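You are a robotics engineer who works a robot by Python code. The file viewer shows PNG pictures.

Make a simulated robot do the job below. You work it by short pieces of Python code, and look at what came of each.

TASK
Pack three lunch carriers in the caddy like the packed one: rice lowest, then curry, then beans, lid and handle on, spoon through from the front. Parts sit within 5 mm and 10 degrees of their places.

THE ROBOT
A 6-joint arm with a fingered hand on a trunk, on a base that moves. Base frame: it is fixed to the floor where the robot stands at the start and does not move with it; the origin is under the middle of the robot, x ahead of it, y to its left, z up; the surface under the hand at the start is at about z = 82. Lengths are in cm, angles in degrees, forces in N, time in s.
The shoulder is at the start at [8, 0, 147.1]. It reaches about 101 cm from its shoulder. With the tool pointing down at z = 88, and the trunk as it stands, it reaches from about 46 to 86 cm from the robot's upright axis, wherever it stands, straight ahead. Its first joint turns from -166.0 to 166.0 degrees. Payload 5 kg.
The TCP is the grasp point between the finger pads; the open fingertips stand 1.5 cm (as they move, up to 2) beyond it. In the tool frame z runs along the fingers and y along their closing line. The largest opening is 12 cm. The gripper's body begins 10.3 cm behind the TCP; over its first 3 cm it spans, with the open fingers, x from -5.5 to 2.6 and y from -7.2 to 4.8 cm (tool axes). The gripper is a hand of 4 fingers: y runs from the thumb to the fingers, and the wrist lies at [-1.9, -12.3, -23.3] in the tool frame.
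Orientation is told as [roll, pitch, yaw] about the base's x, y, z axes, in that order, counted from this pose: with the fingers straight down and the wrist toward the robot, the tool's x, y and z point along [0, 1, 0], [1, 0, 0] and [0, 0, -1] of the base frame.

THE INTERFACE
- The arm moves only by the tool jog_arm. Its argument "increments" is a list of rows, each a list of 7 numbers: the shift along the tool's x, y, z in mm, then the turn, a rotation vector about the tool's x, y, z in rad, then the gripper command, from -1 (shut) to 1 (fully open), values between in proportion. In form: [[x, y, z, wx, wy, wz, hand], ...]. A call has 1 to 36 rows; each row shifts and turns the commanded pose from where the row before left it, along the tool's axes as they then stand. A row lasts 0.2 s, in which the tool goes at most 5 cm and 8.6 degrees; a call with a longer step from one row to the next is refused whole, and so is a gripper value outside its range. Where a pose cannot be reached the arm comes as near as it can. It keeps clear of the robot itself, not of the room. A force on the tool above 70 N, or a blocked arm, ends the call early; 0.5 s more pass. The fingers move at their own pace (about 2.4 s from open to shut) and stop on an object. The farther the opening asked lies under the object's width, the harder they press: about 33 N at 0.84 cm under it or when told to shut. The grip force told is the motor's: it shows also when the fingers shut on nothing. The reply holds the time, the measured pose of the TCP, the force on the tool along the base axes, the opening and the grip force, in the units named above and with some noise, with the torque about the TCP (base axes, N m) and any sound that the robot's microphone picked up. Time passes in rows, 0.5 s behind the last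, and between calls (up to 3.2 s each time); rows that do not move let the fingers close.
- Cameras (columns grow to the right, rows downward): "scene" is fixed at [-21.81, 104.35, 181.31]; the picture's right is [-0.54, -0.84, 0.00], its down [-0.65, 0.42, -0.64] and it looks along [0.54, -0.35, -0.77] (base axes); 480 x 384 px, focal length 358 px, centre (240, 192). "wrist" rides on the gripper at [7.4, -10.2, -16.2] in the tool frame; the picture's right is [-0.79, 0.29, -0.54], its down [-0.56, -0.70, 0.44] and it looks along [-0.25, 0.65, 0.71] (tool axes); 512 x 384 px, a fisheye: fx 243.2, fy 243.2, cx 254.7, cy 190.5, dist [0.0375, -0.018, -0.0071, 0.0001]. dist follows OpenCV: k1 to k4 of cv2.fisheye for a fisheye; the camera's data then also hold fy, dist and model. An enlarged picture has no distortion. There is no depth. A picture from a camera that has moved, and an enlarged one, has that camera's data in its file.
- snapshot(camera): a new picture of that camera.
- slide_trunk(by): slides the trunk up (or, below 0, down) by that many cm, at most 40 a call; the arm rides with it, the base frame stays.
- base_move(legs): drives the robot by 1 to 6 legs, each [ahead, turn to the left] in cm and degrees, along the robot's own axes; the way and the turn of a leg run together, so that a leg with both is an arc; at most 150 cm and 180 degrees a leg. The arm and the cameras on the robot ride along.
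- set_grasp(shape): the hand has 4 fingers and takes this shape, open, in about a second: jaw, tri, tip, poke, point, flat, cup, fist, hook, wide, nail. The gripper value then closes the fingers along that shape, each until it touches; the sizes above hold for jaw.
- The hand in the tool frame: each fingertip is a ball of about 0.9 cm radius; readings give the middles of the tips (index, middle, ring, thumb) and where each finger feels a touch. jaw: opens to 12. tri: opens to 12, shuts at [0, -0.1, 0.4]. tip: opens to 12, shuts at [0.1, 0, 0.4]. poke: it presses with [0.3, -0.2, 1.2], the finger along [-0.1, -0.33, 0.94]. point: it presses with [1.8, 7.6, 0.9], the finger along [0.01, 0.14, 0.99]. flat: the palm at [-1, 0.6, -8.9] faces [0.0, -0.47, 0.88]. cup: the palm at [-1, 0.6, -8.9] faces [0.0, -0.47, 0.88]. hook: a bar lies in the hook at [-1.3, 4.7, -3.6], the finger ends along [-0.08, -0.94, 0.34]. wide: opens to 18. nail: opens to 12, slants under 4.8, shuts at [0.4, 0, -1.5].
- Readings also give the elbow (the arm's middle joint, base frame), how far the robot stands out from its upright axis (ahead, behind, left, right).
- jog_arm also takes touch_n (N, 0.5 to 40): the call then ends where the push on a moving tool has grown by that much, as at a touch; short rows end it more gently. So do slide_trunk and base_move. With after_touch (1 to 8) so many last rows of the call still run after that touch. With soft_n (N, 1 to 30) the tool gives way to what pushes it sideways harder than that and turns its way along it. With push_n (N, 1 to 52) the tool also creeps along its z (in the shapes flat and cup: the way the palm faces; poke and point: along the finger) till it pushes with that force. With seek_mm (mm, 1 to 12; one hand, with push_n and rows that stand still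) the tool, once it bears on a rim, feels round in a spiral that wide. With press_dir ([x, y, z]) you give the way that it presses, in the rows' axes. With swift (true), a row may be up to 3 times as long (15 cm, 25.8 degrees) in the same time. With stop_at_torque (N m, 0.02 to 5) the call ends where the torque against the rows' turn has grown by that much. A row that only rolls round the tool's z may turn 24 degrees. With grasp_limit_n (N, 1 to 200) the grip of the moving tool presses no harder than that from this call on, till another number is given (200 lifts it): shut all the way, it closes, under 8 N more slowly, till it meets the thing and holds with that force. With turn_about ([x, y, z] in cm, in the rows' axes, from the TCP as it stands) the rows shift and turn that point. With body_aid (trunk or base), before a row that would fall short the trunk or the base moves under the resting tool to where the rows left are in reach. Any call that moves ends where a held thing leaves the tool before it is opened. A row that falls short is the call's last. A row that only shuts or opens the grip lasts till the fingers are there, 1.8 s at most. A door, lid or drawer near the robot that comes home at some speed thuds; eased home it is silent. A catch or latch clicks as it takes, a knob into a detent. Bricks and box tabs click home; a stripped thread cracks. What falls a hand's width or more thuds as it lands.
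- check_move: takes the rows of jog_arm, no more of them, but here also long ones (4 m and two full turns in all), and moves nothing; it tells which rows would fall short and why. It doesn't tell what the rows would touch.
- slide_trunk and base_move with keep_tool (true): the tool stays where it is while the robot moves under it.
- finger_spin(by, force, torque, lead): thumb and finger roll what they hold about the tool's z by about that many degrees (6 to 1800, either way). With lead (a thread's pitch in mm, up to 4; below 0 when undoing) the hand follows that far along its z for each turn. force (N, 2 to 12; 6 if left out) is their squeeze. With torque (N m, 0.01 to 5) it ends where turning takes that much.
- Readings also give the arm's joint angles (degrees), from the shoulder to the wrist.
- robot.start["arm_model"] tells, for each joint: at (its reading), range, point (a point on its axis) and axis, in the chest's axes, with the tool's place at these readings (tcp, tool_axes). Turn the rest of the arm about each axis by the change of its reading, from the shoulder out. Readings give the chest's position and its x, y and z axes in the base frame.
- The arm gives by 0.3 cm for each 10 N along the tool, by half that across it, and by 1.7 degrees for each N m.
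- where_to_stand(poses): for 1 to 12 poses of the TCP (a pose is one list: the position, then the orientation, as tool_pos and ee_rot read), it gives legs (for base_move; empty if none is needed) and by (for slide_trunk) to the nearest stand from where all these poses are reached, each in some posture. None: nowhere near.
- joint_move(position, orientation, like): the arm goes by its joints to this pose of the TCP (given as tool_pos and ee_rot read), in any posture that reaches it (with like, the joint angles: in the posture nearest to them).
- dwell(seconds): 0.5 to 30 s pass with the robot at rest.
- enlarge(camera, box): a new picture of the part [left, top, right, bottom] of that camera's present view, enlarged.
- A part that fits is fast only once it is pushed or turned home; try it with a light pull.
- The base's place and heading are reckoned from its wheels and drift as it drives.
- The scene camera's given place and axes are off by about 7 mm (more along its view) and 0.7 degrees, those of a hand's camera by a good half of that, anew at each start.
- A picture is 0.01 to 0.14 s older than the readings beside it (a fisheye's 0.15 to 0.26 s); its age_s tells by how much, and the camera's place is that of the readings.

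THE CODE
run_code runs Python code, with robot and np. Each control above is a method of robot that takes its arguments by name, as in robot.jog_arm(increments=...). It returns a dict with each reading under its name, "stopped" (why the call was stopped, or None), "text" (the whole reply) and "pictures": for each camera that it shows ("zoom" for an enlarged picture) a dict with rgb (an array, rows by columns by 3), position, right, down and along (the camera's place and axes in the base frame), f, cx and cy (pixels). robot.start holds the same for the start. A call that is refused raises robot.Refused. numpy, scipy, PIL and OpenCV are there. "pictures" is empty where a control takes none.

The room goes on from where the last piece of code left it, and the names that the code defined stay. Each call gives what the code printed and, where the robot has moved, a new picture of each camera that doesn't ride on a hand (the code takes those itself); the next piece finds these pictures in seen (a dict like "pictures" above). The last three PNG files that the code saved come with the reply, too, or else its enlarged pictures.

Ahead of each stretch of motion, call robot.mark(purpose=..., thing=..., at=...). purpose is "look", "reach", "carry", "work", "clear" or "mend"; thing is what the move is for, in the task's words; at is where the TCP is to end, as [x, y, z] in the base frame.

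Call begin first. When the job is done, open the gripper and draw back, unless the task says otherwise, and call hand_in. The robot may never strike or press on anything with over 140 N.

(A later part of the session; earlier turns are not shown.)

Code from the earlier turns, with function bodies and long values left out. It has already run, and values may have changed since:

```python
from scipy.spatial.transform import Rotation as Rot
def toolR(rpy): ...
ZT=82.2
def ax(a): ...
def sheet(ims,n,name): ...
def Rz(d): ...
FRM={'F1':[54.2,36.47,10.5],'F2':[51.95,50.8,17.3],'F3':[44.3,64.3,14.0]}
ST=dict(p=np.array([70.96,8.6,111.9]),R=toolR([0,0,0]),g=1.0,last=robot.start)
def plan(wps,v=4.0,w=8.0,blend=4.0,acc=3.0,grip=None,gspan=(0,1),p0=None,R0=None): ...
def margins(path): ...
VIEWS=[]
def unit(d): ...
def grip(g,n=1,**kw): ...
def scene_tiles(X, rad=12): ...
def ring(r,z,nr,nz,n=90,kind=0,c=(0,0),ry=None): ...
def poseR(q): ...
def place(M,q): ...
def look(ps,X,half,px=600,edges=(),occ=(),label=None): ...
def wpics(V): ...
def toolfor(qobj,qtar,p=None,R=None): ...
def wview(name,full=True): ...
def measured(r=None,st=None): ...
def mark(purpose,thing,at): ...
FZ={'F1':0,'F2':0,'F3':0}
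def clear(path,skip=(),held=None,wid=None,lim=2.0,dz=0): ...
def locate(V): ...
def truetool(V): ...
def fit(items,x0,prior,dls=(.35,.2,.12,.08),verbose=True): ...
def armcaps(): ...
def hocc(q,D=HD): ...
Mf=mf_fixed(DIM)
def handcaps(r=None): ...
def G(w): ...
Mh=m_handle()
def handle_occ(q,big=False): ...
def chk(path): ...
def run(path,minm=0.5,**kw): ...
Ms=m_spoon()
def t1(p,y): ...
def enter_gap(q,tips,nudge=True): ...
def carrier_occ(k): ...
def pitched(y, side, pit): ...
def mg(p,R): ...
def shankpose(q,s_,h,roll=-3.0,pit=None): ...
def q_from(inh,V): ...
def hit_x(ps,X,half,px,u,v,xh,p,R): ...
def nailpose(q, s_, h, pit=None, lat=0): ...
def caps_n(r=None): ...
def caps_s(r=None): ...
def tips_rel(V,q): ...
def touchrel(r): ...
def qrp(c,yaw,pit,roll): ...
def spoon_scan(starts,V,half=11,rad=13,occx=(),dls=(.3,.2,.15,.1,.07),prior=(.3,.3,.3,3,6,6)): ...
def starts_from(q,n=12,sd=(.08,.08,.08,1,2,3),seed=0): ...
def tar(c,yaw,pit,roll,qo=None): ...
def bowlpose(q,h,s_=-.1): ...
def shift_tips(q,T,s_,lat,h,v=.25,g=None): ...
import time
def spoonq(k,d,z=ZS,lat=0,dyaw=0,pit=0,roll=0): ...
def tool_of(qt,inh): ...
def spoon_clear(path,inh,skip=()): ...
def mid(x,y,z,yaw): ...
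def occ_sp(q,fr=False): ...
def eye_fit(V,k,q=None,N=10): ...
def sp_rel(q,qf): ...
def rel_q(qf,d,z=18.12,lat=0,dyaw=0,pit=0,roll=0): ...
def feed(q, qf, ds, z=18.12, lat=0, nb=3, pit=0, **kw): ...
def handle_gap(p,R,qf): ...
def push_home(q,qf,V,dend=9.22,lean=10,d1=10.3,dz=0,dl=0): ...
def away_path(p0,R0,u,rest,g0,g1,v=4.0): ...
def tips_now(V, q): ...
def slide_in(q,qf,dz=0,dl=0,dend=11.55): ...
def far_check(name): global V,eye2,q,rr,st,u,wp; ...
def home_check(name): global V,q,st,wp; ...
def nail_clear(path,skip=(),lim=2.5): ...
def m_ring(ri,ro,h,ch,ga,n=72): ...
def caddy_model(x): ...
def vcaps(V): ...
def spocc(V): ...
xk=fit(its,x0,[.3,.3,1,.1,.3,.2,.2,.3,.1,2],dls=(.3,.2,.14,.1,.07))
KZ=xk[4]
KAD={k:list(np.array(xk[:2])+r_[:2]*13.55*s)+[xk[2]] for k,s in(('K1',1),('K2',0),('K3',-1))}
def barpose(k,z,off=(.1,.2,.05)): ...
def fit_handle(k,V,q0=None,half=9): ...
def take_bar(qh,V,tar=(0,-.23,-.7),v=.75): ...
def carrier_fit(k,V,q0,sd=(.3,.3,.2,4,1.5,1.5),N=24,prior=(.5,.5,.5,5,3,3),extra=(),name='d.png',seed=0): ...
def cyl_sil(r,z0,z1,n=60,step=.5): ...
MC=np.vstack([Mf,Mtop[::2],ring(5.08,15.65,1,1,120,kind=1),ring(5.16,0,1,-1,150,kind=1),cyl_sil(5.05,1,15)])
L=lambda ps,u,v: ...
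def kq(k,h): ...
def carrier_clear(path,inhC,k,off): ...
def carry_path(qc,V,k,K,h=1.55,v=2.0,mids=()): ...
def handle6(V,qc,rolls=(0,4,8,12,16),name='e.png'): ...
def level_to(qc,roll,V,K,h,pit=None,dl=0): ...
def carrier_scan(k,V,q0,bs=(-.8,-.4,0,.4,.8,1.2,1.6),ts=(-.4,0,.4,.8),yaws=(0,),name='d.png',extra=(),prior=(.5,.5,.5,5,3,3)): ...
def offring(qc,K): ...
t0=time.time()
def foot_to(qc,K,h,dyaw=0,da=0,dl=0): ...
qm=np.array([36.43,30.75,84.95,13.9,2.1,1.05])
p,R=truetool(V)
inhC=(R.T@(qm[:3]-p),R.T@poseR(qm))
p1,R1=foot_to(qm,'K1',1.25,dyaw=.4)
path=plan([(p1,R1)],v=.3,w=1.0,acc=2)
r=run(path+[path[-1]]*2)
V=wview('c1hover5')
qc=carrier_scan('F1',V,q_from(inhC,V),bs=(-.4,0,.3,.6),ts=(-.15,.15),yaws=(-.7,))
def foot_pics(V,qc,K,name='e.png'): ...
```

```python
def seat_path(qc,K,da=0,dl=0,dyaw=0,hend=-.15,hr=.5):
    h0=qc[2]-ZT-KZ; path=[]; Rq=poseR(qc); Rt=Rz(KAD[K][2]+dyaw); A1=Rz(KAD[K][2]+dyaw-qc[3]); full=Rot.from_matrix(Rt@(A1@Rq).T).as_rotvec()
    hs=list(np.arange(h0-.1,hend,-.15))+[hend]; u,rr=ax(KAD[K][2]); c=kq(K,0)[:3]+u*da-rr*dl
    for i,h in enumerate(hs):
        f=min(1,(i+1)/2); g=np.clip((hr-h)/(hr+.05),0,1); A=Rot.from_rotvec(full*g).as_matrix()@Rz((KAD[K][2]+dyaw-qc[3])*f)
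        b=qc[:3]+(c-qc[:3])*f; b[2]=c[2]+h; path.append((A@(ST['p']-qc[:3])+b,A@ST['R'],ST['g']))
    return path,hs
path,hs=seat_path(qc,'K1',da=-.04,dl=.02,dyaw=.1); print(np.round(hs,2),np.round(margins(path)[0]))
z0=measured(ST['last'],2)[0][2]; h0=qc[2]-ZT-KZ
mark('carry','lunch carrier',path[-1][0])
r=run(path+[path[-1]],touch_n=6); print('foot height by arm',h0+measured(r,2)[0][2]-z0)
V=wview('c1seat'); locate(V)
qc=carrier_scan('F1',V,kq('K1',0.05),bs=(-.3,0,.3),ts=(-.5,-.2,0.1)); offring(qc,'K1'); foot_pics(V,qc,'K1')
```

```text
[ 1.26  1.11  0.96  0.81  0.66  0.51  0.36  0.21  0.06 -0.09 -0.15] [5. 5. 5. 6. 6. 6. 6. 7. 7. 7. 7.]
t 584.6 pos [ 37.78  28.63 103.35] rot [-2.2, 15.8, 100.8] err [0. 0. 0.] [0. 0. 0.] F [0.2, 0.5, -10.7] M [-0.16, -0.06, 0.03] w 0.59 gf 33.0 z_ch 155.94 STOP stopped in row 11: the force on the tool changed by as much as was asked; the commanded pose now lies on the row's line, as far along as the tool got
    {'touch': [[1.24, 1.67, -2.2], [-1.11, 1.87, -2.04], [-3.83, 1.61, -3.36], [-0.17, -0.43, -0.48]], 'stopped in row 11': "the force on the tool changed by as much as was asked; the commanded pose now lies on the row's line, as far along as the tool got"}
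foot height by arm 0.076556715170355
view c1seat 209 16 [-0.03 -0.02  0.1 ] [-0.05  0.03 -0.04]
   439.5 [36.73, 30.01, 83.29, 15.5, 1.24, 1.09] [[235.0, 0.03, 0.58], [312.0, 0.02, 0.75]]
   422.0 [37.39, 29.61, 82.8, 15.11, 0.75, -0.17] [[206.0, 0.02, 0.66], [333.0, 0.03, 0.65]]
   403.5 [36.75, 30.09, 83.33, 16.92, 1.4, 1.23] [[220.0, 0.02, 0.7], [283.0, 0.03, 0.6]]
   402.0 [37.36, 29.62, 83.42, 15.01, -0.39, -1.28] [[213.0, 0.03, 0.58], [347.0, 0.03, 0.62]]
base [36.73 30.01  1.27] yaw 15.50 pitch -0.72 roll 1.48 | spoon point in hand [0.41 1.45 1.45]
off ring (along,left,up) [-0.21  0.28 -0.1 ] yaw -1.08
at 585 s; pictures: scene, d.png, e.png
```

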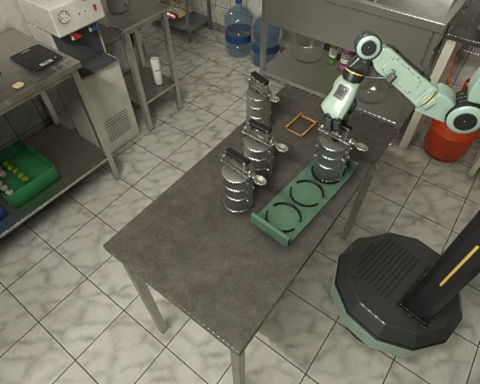

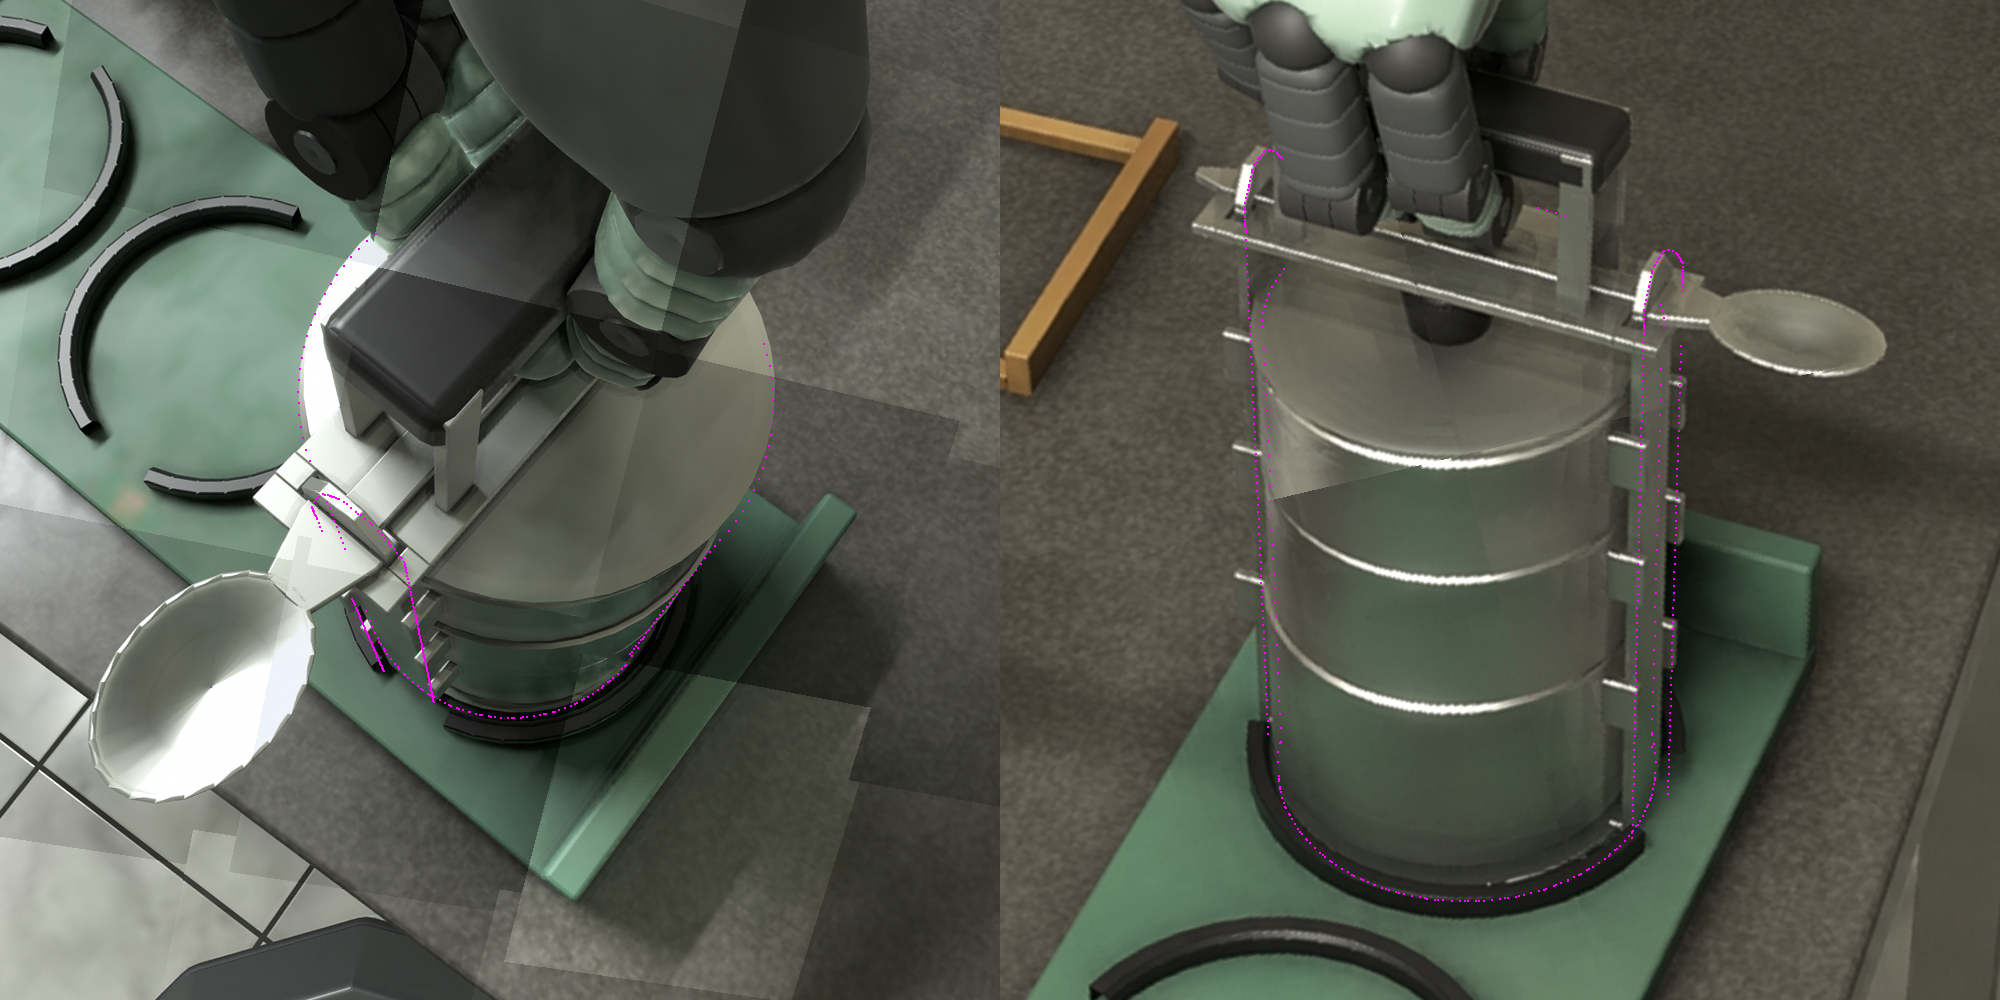

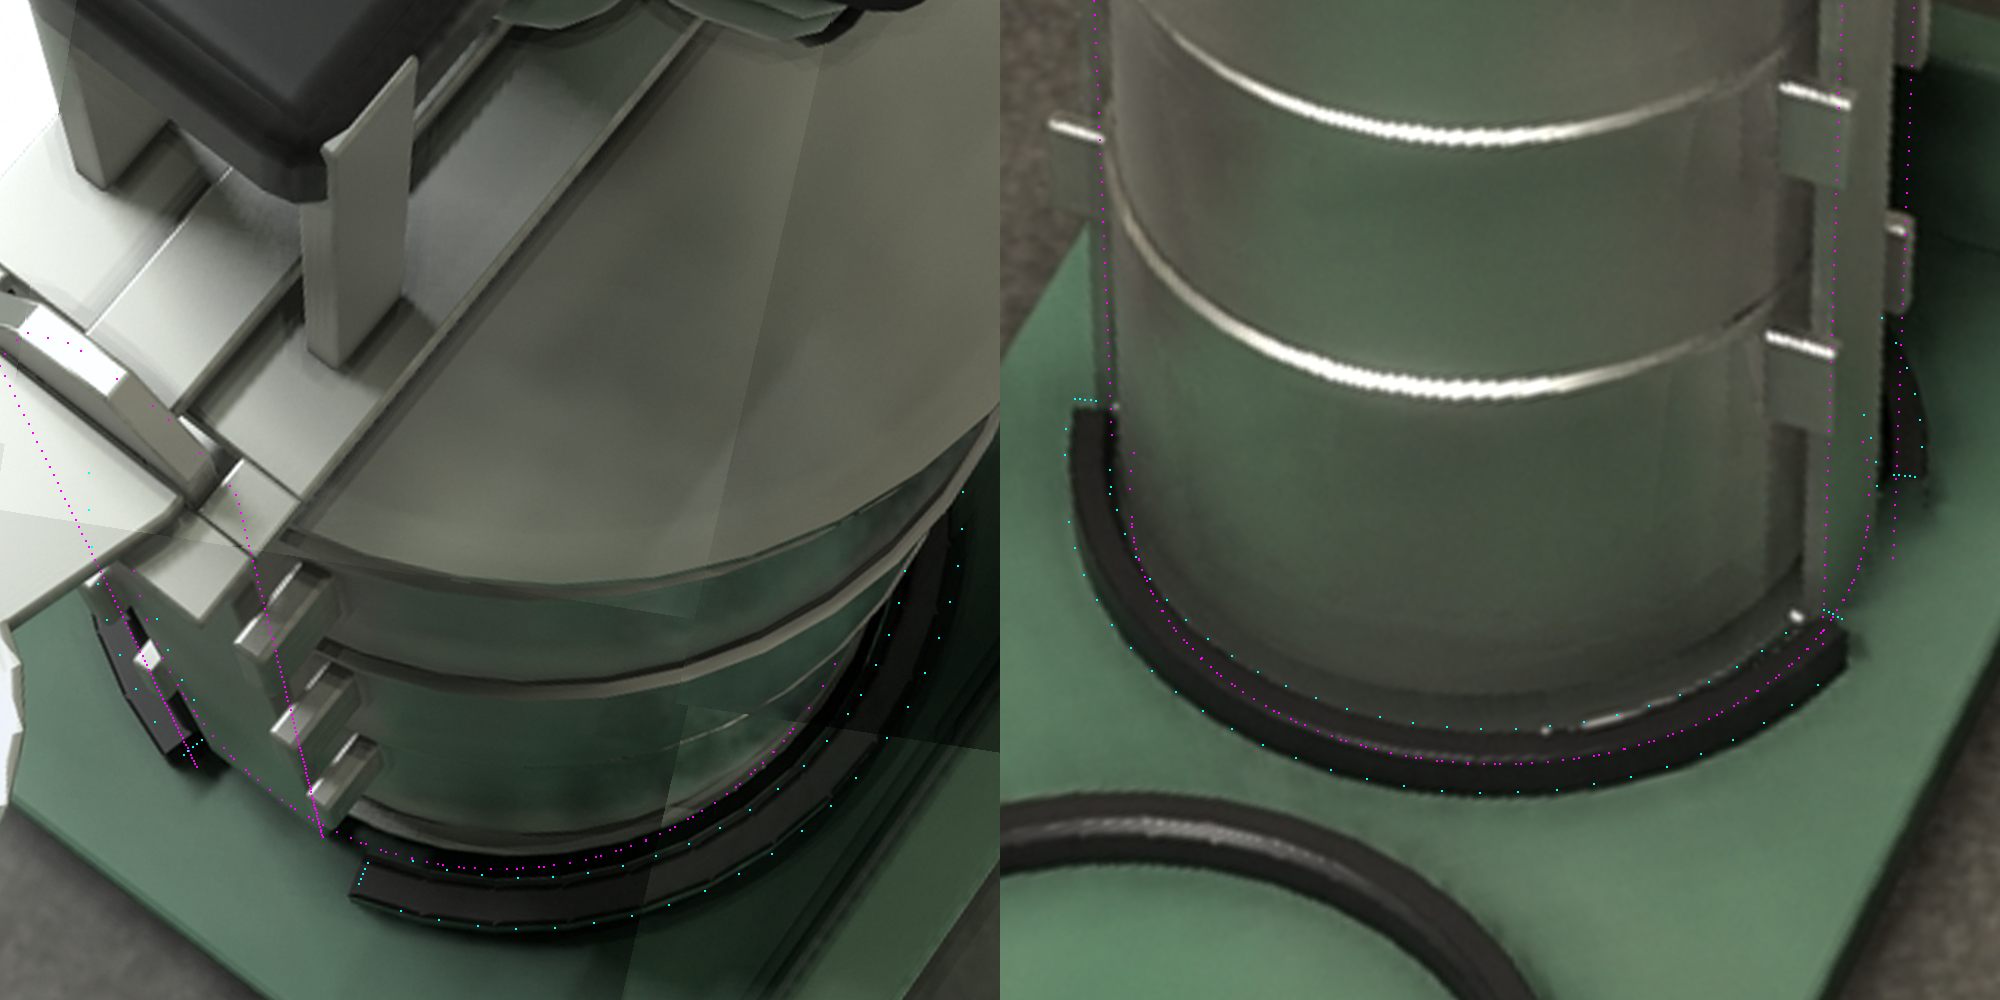

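```python
p0,R0=ST['p'].copy(),ST['R'].copy()
path=[(p0+np.array([-.2,.15,0])*min(1,(i+1)/3)-[0,0,z],R0,-1) for i,z in enumerate((.15,.3,.45,.6,.72))]; path+=[path[-1]]*2
r=run(path,touch_n=16); print(r['fingertips'])
V=wview('c1down'); locate(V)
def ringocc(K):
    q=kq(K,0); a=np.radians(np.r_[np.linspace(17,163,15),np.linspace(197,343,15)]+q[3]); P=q[:3]+np.stack([5.67*np.cos(a),5.67*np.sin(a),0*a+.4],-1)
    return [(P[i],P[i+1],.55) for i in range(29) if i!=14]
qc=carrier_scan('F1',V,kq('K1',0.0),bs=(-.2,.2),ts=(-.3,0,.3),yaws=(-1,),extra=ringocc('K1')); offring(qc,'K1'); qh=handle6(V,qc,rolls=(0,3,6))
```

```text
t 586.2 pos [ 37.41  28.77 102.99] rot [-2.3, 15.4, 100.7] err [-0.17 -0.01  0.36] [ 0.41 -0.02 -0.07] F [0.5, 0.1, -1.2] M [-0.01, -0.04, -0.02] w 0.47 gf 33.5 z_ch 155.95  
    {'mean force': [0.2, -0.94, -0.91], 'touch': [[1.36, 1.58, -2.27], [-1.17, 1.88, -2.21], [-3.78, 1.69, -3.3], [0.31, -1.15, -2.64]]}
[[1.27, 0.69, 0.31], [-1.2, -0.07, -0.28], [-3.3, -0.53, -7.73], [0.13, -0.55, 0.11]]
view c1down 126 15 [0.   0.01 0.02] [ 0.03  0.1  -0.07]
   520.5 [36.77, 29.96, 83.4, 15.84, 0.02, 0.08] [[227.0, 0.01, 0.8], [296.0, 0.01, 0.84]]
   484.0 [36.77, 29.97, 83.31, 16.05, 0.25, 0.26] [[223.0, 0.03, 0.67], [297.0, 0.01, 0.87]]
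   424.0 [37.09, 29.57, 83.46, 16.46, -1.42, -1.03] [[166.0, 0.02, 0.67], [309.0, 0.02, 0.83]]
   389.5 [37.14, 29.52, 83.37, 16.57, -1.26, -0.91] [[156.0, 0.03, 0.58], [312.0, 0.02, 0.81]]
base [36.77 29.96  1.38] yaw 15.84 pitch -0.07 roll 0.04 | spoon point in hand [0.36 1.44 0.97]
off ring (along,left,up) [-0.18  0.22  0.01] yaw -0.75
   102.0 [36.81, 29.99, 101.08, 15.44, 1.6, 1.32] [[56.0, 0.01, 0.88], [75.0, 0.02, 0.71]]
   102.0 [36.76, 30.01, 101.1, 15.85, 1.87, 1.07] [[56.0, 0.01, 0.86], [75.0, 0.03, 0.72]]
   102.0 [36.75, 30.02, 101.11, 16.2, 4.32, 2.51] [[59.0, 0.01, 0.86], [73.0, 0.01, 0.7]]
handle yaw 15.4 pitch -0.8 roll 1.9 plate in frame [ 0.02  0.03 17.67]
at 586 s; pictures: scene, d.png, e.png
```

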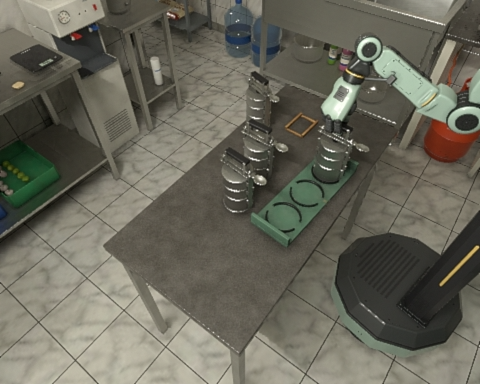

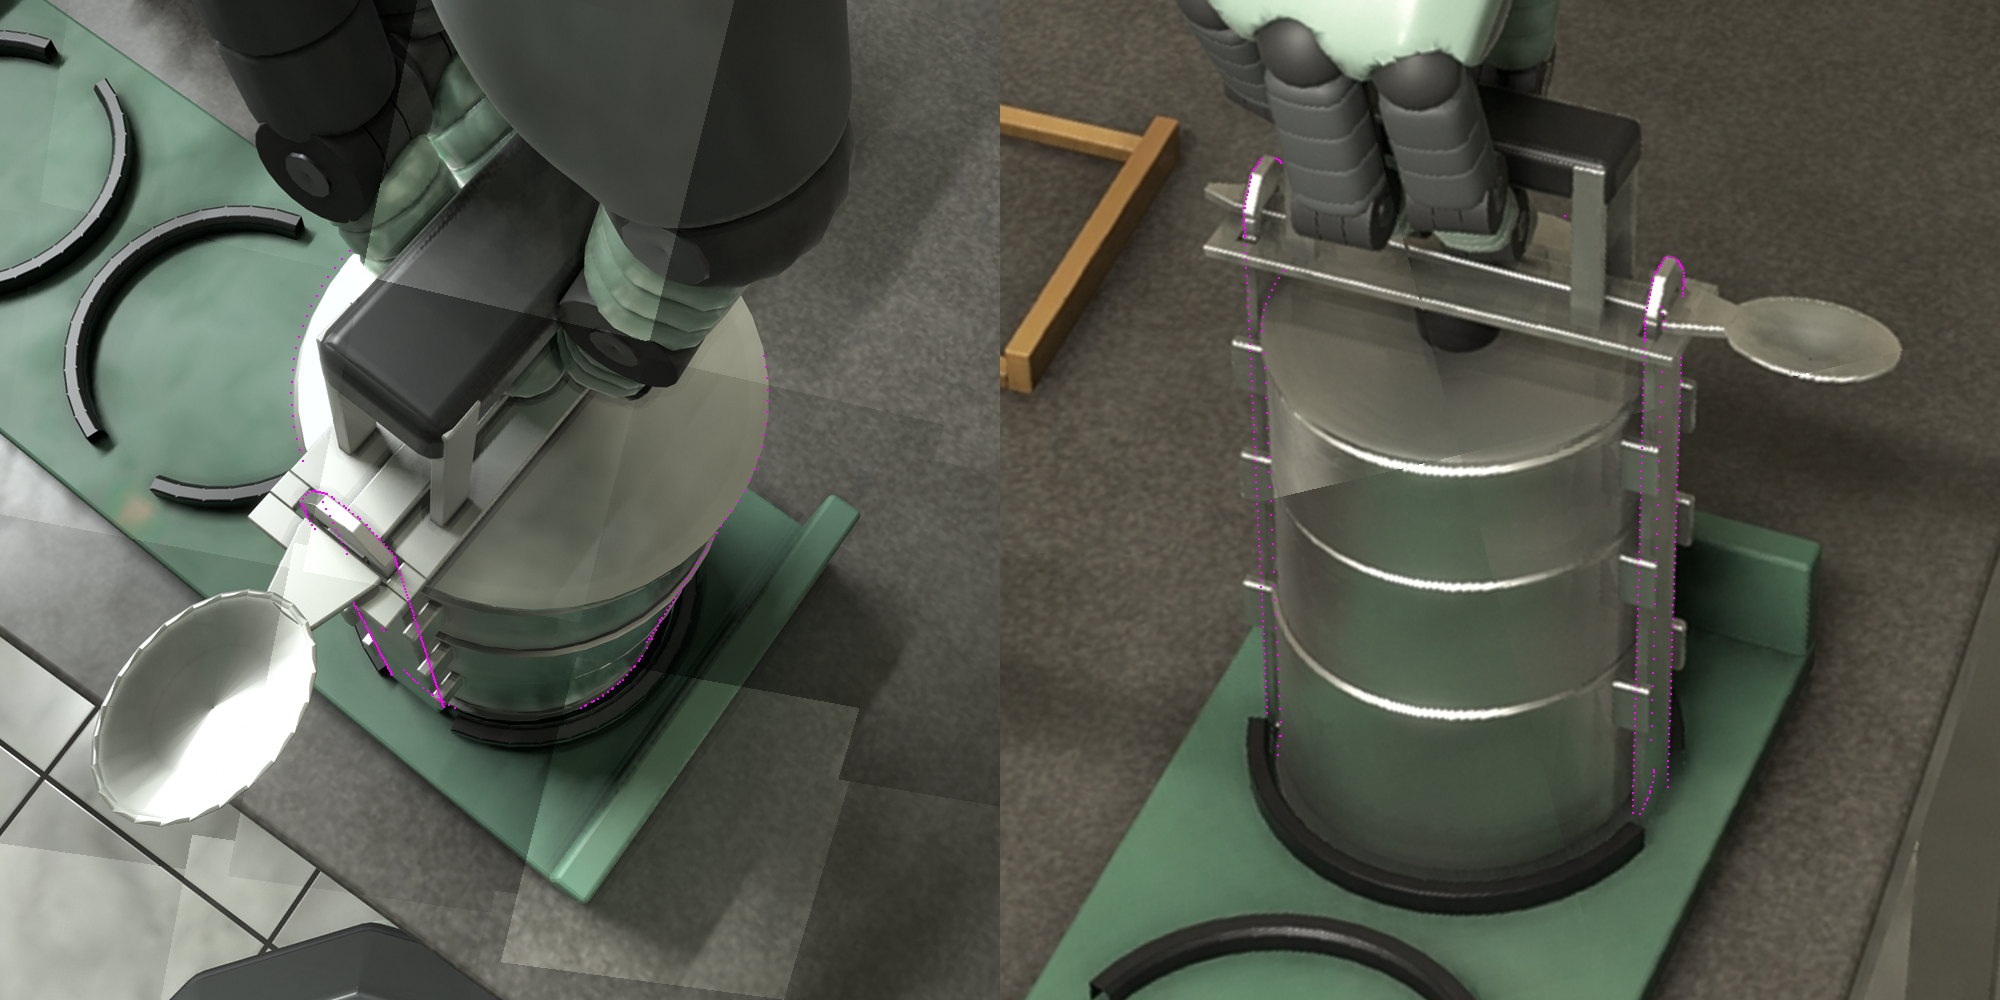

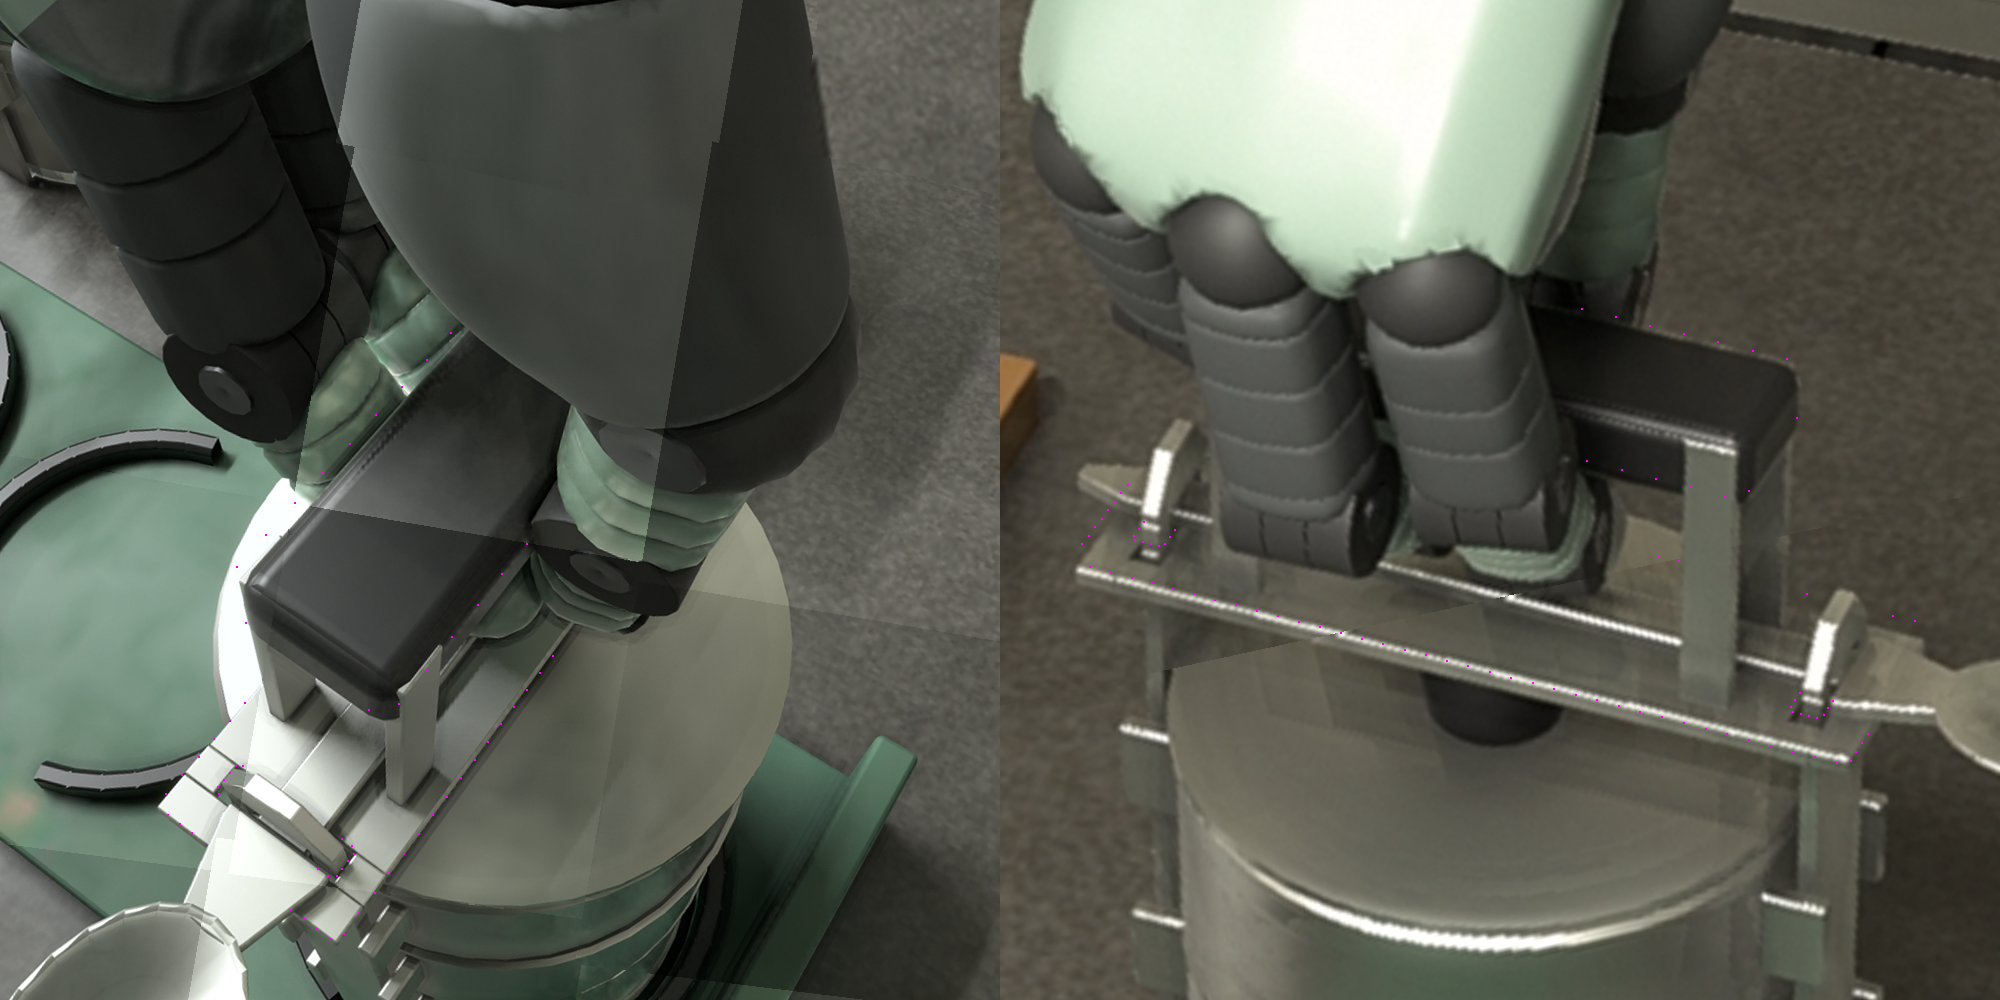

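```python
for v in VIEWS:
    if v['name'].startswith('HF') : print(v['name'],v['read']['time'],v['read']['gripper_force'],v['read']['gripper_width'],v['read'].get('touch'),v['read']['fingertips'])
FRM['F1']=[qc[0],qc[1],qc[3]]; FZ['F1']=KZ
p,R=truetool(V); bar=qc[:3]+[0,0,21.9]; print('bar in hand',R.T@(bar-p))
u,rr=ax(qc[3]); cb=ST['p']+(bar-p); Rl=toolR([0,0,qc[3]+90-3])@R.T@ST['R']; rv=Rot.from_matrix(Rl@ST['R'].T).as_rotvec(); print(np.degrees(rv))
path=[]
for w_,f,up,lf in ((1.2,.15,0,0),(1.9,.4,0,0),(2.7,.65,.15,0),(3.5,.85,.45,.2),(4.3,1,.9,.45),(5.0,1,1.5,.6)):
    A=Rot.from_rotvec(rv*f).as_matrix(); path.append((A@(ST['p']-cb)+cb+[0,0,up]-rr*lf,A@ST['R'],G(w_)))
ph,Rh=barpose('F2',25.0,off=(.1,.3,.05)); pl=path[-1][0]; g_=ST['g']; ST['g']=G(5.0)
p2=plan([(np.r_[pl[:2],107.7],Rl,1.5),(np.r_[ph[:2]+[-3,-4],107.7],Rh,3),(ph,Rh)],v=3,acc=2.5,p0=pl,R0=Rl,grip=G(4.6),gspan=(.5,.9)); ST['g']=g_
print(np.round(margins(path+p2)[0])); clear(p2,lim=2.5); print(chk(path+p2)[:40])
for pp,RR,gg in path+p2[:6]: print(np.round(RR.T@(cb-pp),2),round((gg+1)*6,1))
```

```text
HF2hover 321.6 15.3 1.97 [[1.11, 1.25, 0.56], [-1.21, 1.14, 0.4], None, [0.04, -1.33, 0.39]] [[1.09, 1.86, 0.44], [-1.24, 1.75, 0.34], [-3.3, -0.54, -7.83], [0.07, -1.99, 0.37]]
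HF2down 326.0 15.1 1.88 [[1.11, 1.29, 0.52], [-1.12, 1.16, 0.37], None, [-0.02, -1.37, 0.39]] [[1.13, 1.91, 0.46], [-1.24, 1.75, 0.34], [-3.3, -0.54, -7.83], [0.07, -1.99, 0.37]]
HF3hover 376.3 15.1 1.63 [[1.19, 0.75, 0.45], [-1.12, 0.95, 0.43], None, [-0.03, -1.61, 0.4]] [[1.25, 1.57, 0.5], [-1.08, 1.61, 0.47], [-3.27, -0.5, -7.72], [-0.11, -2.36, 0.36]]
HF3again 377.7 14.9 1.63 [[1.24, 0.8, 0.5], [-1.1, 0.91, 0.48], None, [0.01, -1.57, 0.36]] [[1.25, 1.57, 0.5], [-1.08, 1.61, 0.47], [-3.27, -0.5, -7.72], [-0.11, -2.36, 0.36]]
HF3down 381.6 15.4 1.63 [[1.27, 0.8, 0.51], [-1.12, 0.92, 0.6], None, [0.0, -1.62, 0.47]] [[1.25, 1.57, 0.5], [-1.08, 1.61, 0.47], [-3.27, -0.5, -7.72], [-0.11, -2.36, 0.36]]
HF1hover 418.2 15.0 1.94 [[1.11, 1.09, 0.39], [-1.1, 1.12, 0.5], None, [0.04, -1.36, 0.3]] [[1.26, 1.7, 0.43], [-1.15, 1.65, 0.46], [-3.33, -0.51, -7.65], [0.01, -2.14, 0.28]]
HF1again 419.5 14.8 1.94 [[1.18, 1.13, 0.43], [-1.13, 1.08, 0.5], None, [0.0, -1.39, 0.29]] [[1.26, 1.7, 0.43], [-1.15, 1.65, 0.46], [-3.33, -0.51, -7.65], [0.01, -2.14, 0.28]]
HF1down 423.1 14.8 1.88 [[1.21, 1.0, 0.57], [-1.15, 0.96, 0.52], None, [0.01, -1.54, 0.42]] [[1.26, 1.7, 0.43], [-1.15, 1.65, 0.46], [-3.33, -0.51, -7.65], [0.1, -2.2, 0.4]]
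HF1open 425.1 0.0 4.55 None [[1.13, 3.18, 0.55], [-1.12, 3.33, 0.54], [-3.31, -0.82, -6.46], [0.02, -3.43, 0.41]]
bar in hand [ 0.24  0.46 -2.6 ]
[14.75  5.34  2.29]
[ 9. 10. 11. 12. 12. 11. 10.  8.  7.  8. 10. 11. 13. 15. 18. 21. 23. 24.]
rows 12 clearance under 2.5: {('F1', 'finger'): (1.0, 1), ('F1', 'thumb'): (0.7, 3), ('F1', 'ring'): (2.4, 0), ('F2', 'finger'): (1.7, 9), ('F2', 'thumb'): (2.0, 11)}
every row is in reach
fingertips at the 
[ 0.24  0.45 -2.6 ] 1.2
[ 0.24  0.45 -2.6 ] 1.9
[ 0.24  0.46 -2.45] 2.7
[ 0.23  0.27 -2.14] 3.5
[ 0.22  0.   -1.7 ] 4.3
[ 0.21 -0.14 -1.1 ] 5.0
[ 0.21 -0.14 -0.51] 5.0
[ 0.21 -0.13  1.27] 5.0
[ 1.78 -1.5   2.71] 5.0
[ 4.07 -3.39  2.72] 5.0
[ 6.41 -5.2   2.72] 5.0
[ 8.81 -6.94  2.72] 5.0
at 586 s; pictures: scene
```

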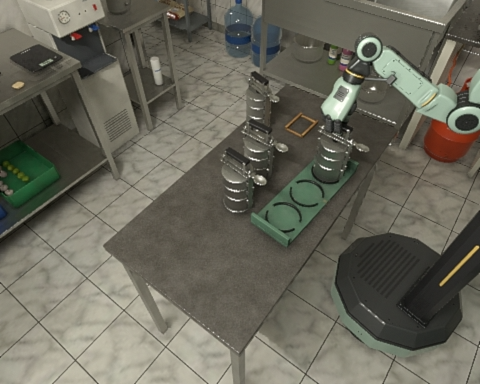

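```python
path=[]
for w_,f,up,lf in ((1.3,.15,0,0),(2.1,.35,0,0),(3.0,.6,.1,0),(3.9,.8,.25,.15),(4.7,.95,.45,.35),(5.2,1,.7,.55)):
    A=Rot.from_rotvec(rv*f).as_matrix(); path.append((A@(ST['p']-cb)+cb+[0,0,up]-rr*lf,A@ST['R'],G(w_)))
mark('clear','lunch carrier',np.r_[path[-1][0][:2],108.2])
r=run(path); print(r['fingertips'])
F=np.array(r['fingertips']); assert F[0,1]>2.6 and F[1,1]>2.6 and F[3,1]<-2.6 and 'touch' not in r
ph,Rh=barpose('F2',24.0,off=(.1,.3,.05)); pl=ST['p'].copy()
p2=plan([(np.r_[pl[:2],108.2],Rl,1.2),(np.r_[ph[:2]+[-2,-2.5],108.0],Rh,2),(ph,Rh)],v=3,acc=2.5,grip=G(4.6),gspan=(.5,.9)); clear(p2[2:],lim=2.5)
mark('reach','lunch carrier',barpose('F2',21.9)[0])
r=run(p2+[p2[-1]]*2)
V=wview('c2pre'); locate(V); qh=fit_handle('F2',V)
st=scene_tiles(qc[:3]+[0,0,12],17); qf1=np.r_[qc[:2],ZT+KZ,qc[3]]
sheet([look(st,qf1[:3]+[-1,0,11],13,1000,[place(Mf,qf1)],[(qf1,5.02,.5,15.6)]),look(st,qf1[:3]+[-2,0,18],9,1000,[place(Mh,qf1+[0,0,17.22,0]),place(Ms,rel_q(qf1,9.22,18.0))],hocc(qf1+[0,0,17.22,0]))],2,'e.png')
```

```text
t 588.0 pos [ 37.06  29.98 103.22] rot [0.1, 0.3, 103.3] err [-0.16  0.01  0.12] [-0.03  0.01 -0.12] F [0.4, 0.9, -0.4] M [0.0, -0.02, 0.02] w 4.29 gf 0.0 z_ch 155.95  
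[[1.15, 3.19, 0.55], [-1.12, 3.2, 0.46], [-3.35, -0.83, -6.64], [-0.02, -3.22, 0.26]]
rows 11 clearance under 2.5: {('F1', 'finger'): (2.1, 0), ('F1', 'thumb'): (1.2, 1), ('F2', 'finger'): (1.3, 10), ('F2', 'thumb'): (1.3, 10)}
t 591.2 pos [ 51.85  50.39 106.13] rot [0.1, 0.2, 109.3] err [-0.02 -0.05  0.15] [-0.22  0.03 -0.13] F [-0.2, -0.4, -0.5] M [-0.03, 0.01, -0.02] w 4.51 gf 0.1 z_ch 155.95  
    {'mean force': [0.01, 0.65, -0.47]}
view c2pre 181 6 [-0.15  0.08  0.1 ] [0.03 0.19 0.02]
   161.0 [52.05, 50.51, 99.22, 19.61] [[80.0, 0.01, 0.84], [116.0, 0.02, 0.81]]
   160.0 [52.05, 50.51, 99.22, 19.61] [[80.0, 0.01, 0.82], [117.0, 0.02, 0.8]]
   158.0 [52.05, 50.51, 99.22, 19.62] [[80.0, 0.01, 0.81], [115.0, 0.02, 0.81]]
bar in hand [-0.28 -0.1   2.34] yaw off -0.7524668112546422 true-cmd [-0.11  0.09  0.07]
at 591 s; pictures: scene, d.png, e.png
```

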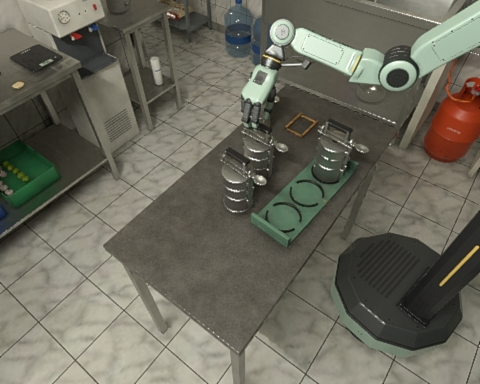

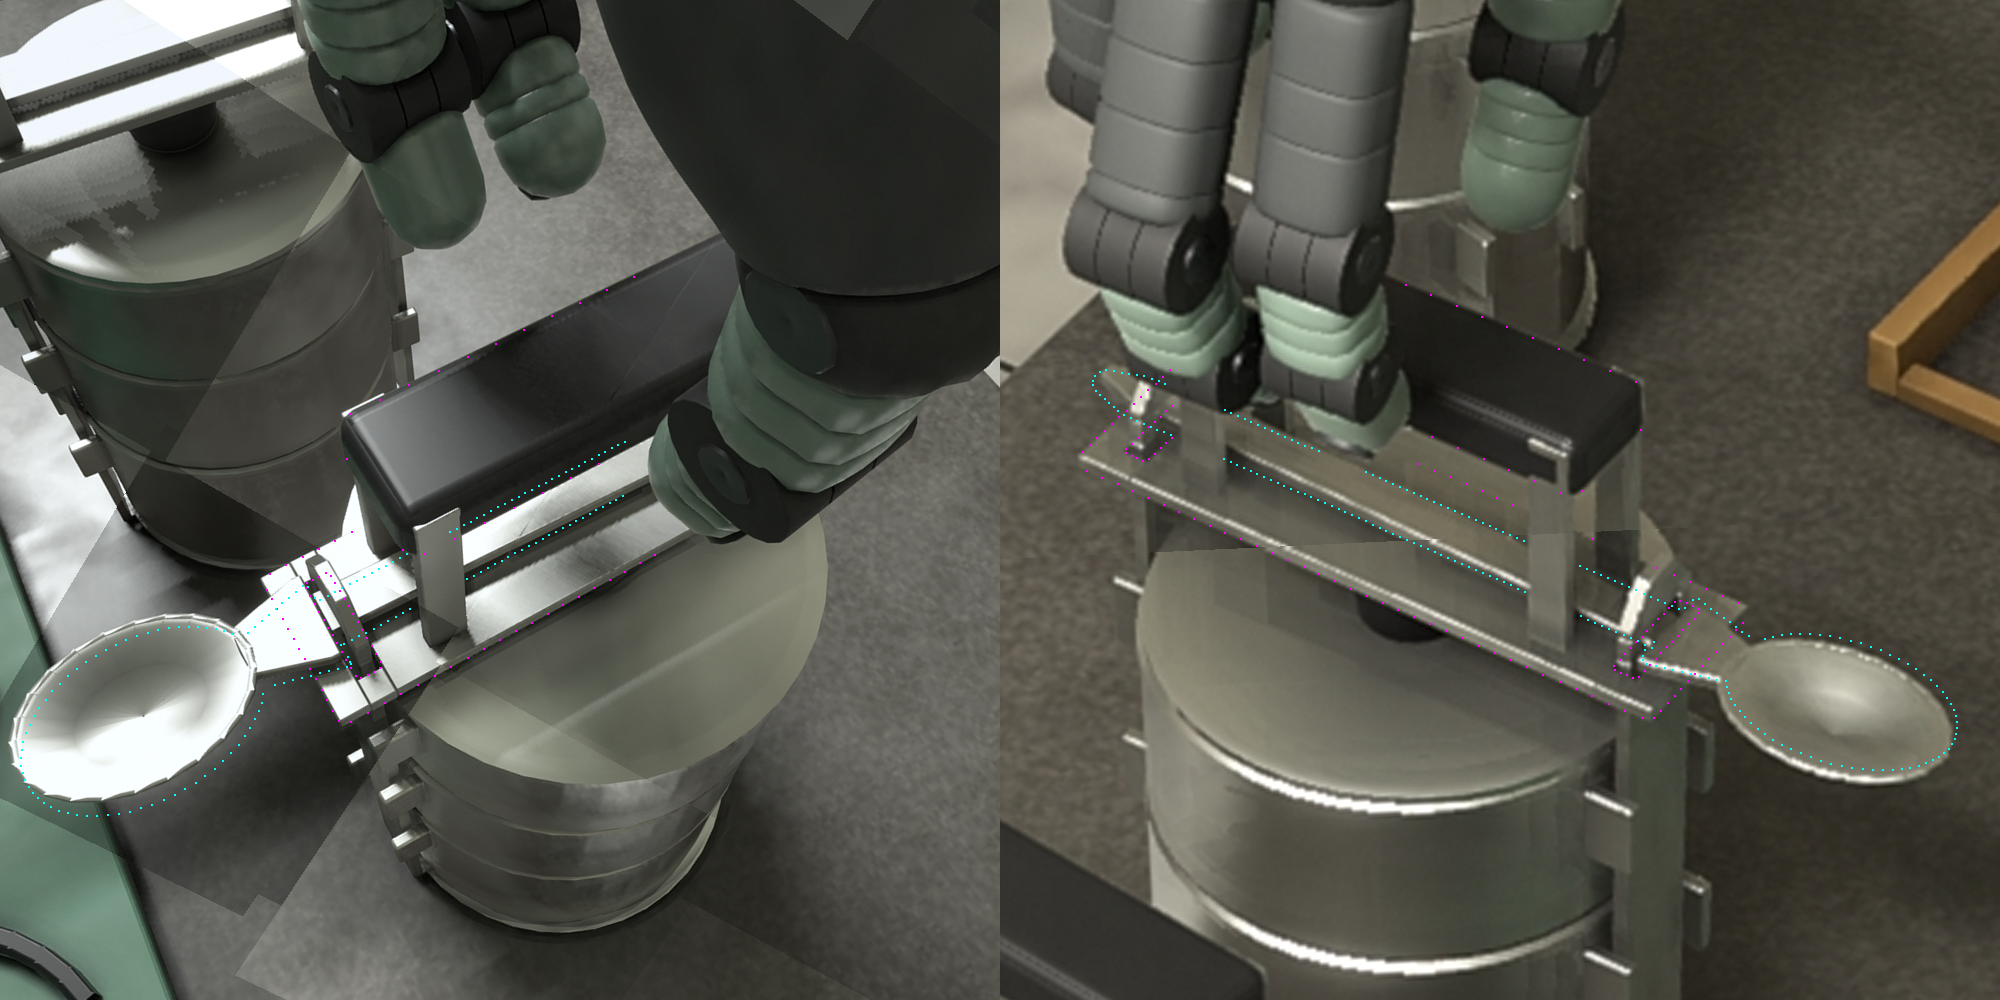

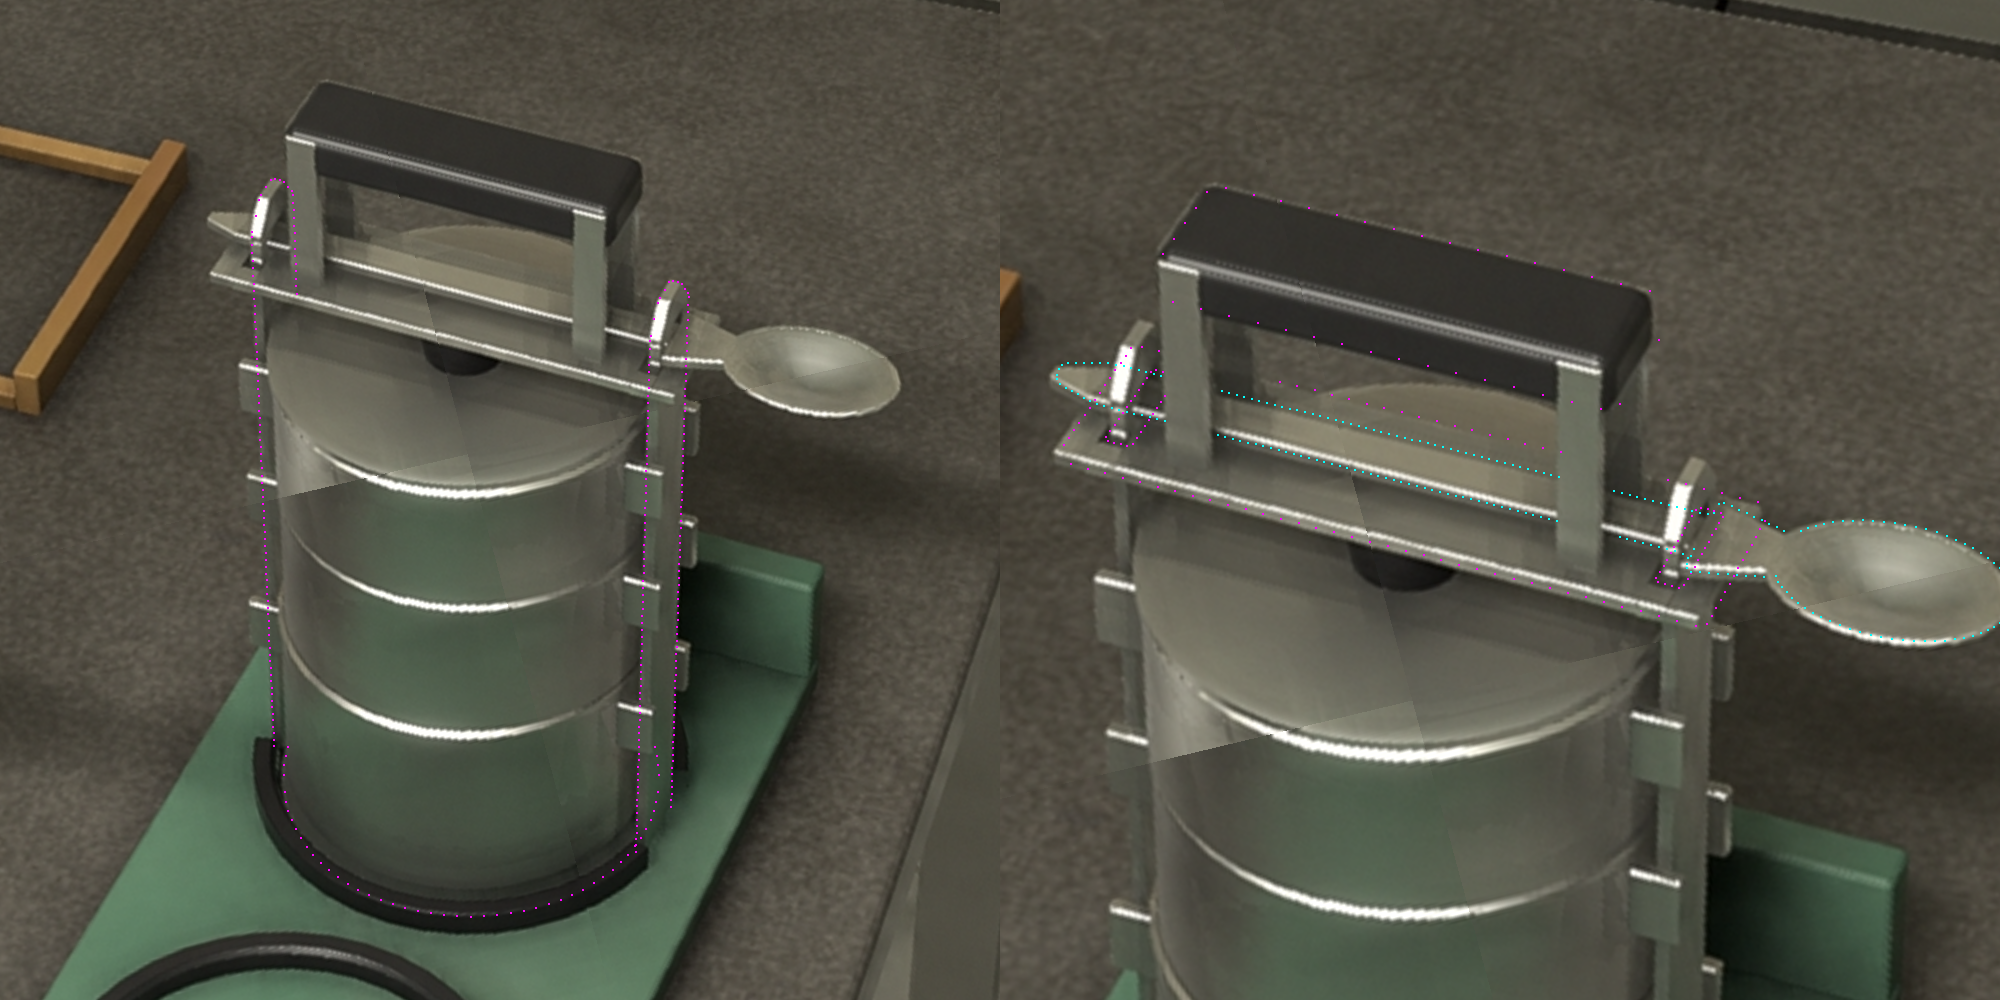

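```python
def take_bar(qh,V,tar=(0,-.18,.2),v=.7,w=3.4):
    p,R=truetool(V); Rt=toolR([0,0,qh[3]+90]); pt=qh[:3]+[0,0,4.49]-Rt@np.array(tar); pc=ST['p']+(pt-p); Rc=Rt@R.T@ST['R']
    p0=ST['p'].copy(); path=plan([(p0+(pc-p0)*[1,1,.4],Rc,.5),(pc,Rc)],v=v,acc=1.5,grip=G(w),gspan=(0.1,.75))
    r=run(path+[path[-1]],touch_n=4)
    if r['stopped'] or 'touch' in r: raise RuntimeError('touched')
    pm,Rm=measured(r,2); p=p+pm-measured(V['read'],2)[0]; b=Rt.T@(qh[:3]+[0,0,4.49]-p); print('bar in hand',b,r['fingertips']); return b
b=take_bar(qh,V)
assert abs(b[1]+.18)<.3 and abs(b[2]-.2)<.16
r=grip(-1,3,grasp_limit_n=28); touchrel(r); print(r['fingertips'])
V=wview('c2grip'); locate(V); qh2=fit_handle('F2',V,qh)
```

```text
t 592.8 pos [ 52.01  50.53 103.83] rot [-0.3, -0.4, 109.9] err [-0.09 -0.06 -0.01] [ 0.27 -0.02 -0.28] F [-0.3, 0.6, 0.5] M [-0.02, 0.0, 0.03] w 3.5 gf 0.1 z_ch 155.95  
bar in hand [-0.07 -0.19  0.04] [[1.09, 2.67, 0.51], [-1.16, 2.56, 0.55], [-3.35, -0.92, -6.49], [0.04, -2.78, 0.3]]
Traceback (most recent call last):
  File "code220", line 8, in <module>
    assert abs(b[1]+.18)<.3 and abs(b[2]-.2)<.16
           ^^^^^^^^^^^^^^^^^^^^^^^^^^^^^^^^^^^^^
AssertionError
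at 593 s; pictures: scene
```

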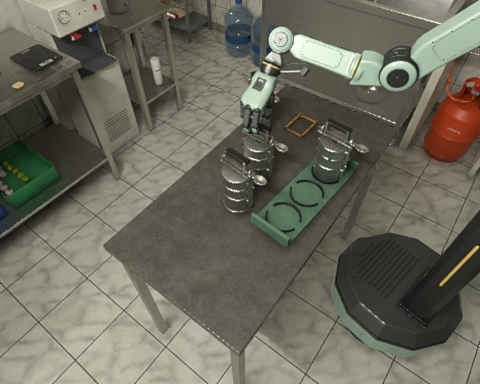

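```python
p1=ST['p']+[0,0,.15]
r=run([(p1,ST['R'],G(2.9))]+[(p1,ST['R'],-1)]*3,grasp_limit_n=28); print(r['fingertips'])
V=wview('c2grip'); locate(V); qh2=fit_handle('F2',V,qh)
```

```text
t 594.5 pos [ 52.04  50.69 103.98] rot [-0.3, -0.2, 109.9] err [-0.06  0.1  -0.01] [ 0.08 -0.09 -0.28] F [0.2, -1.3, -0.4] M [-0.04, 0.0, 0.01] w 2.35 gf 27.7 z_ch 155.95  
    {'mean force': [-0.14, -0.84, 0.04], 'touch': [[1.08, 1.44, 0.44], [-1.25, 1.46, 0.27], None, [0.05, -1.08, 0.34]]}
[[1.09, 2.0, 0.49], [-1.17, 2.1, 0.42], [-3.33, -0.74, -7.46], [-0.01, -1.81, 0.22]]
view c2grip 112 6 [0.06 0.03 0.12] [ 0.06  0.08 -0.02]
   136.0 [52.04, 50.7, 99.25, 19.29] [[79.0, 0.01, 0.84], [94.0, 0.02, 0.74]]
   134.0 [52.11, 50.51, 99.26, 18.91] [[75.0, 0.01, 0.84], [81.0, 0.01, 0.88]]
   129.0 [52.11, 50.51, 99.25, 18.99] [[72.0, 0.01, 0.82], [80.0, 0.01, 0.88]]
bar in hand [-0.08 -0.08  0.2 ] yaw off 0.06291568181838159 true-cmd [-0.17  0.16 -0.04]
at 595 s; pictures: scene, d.png
```

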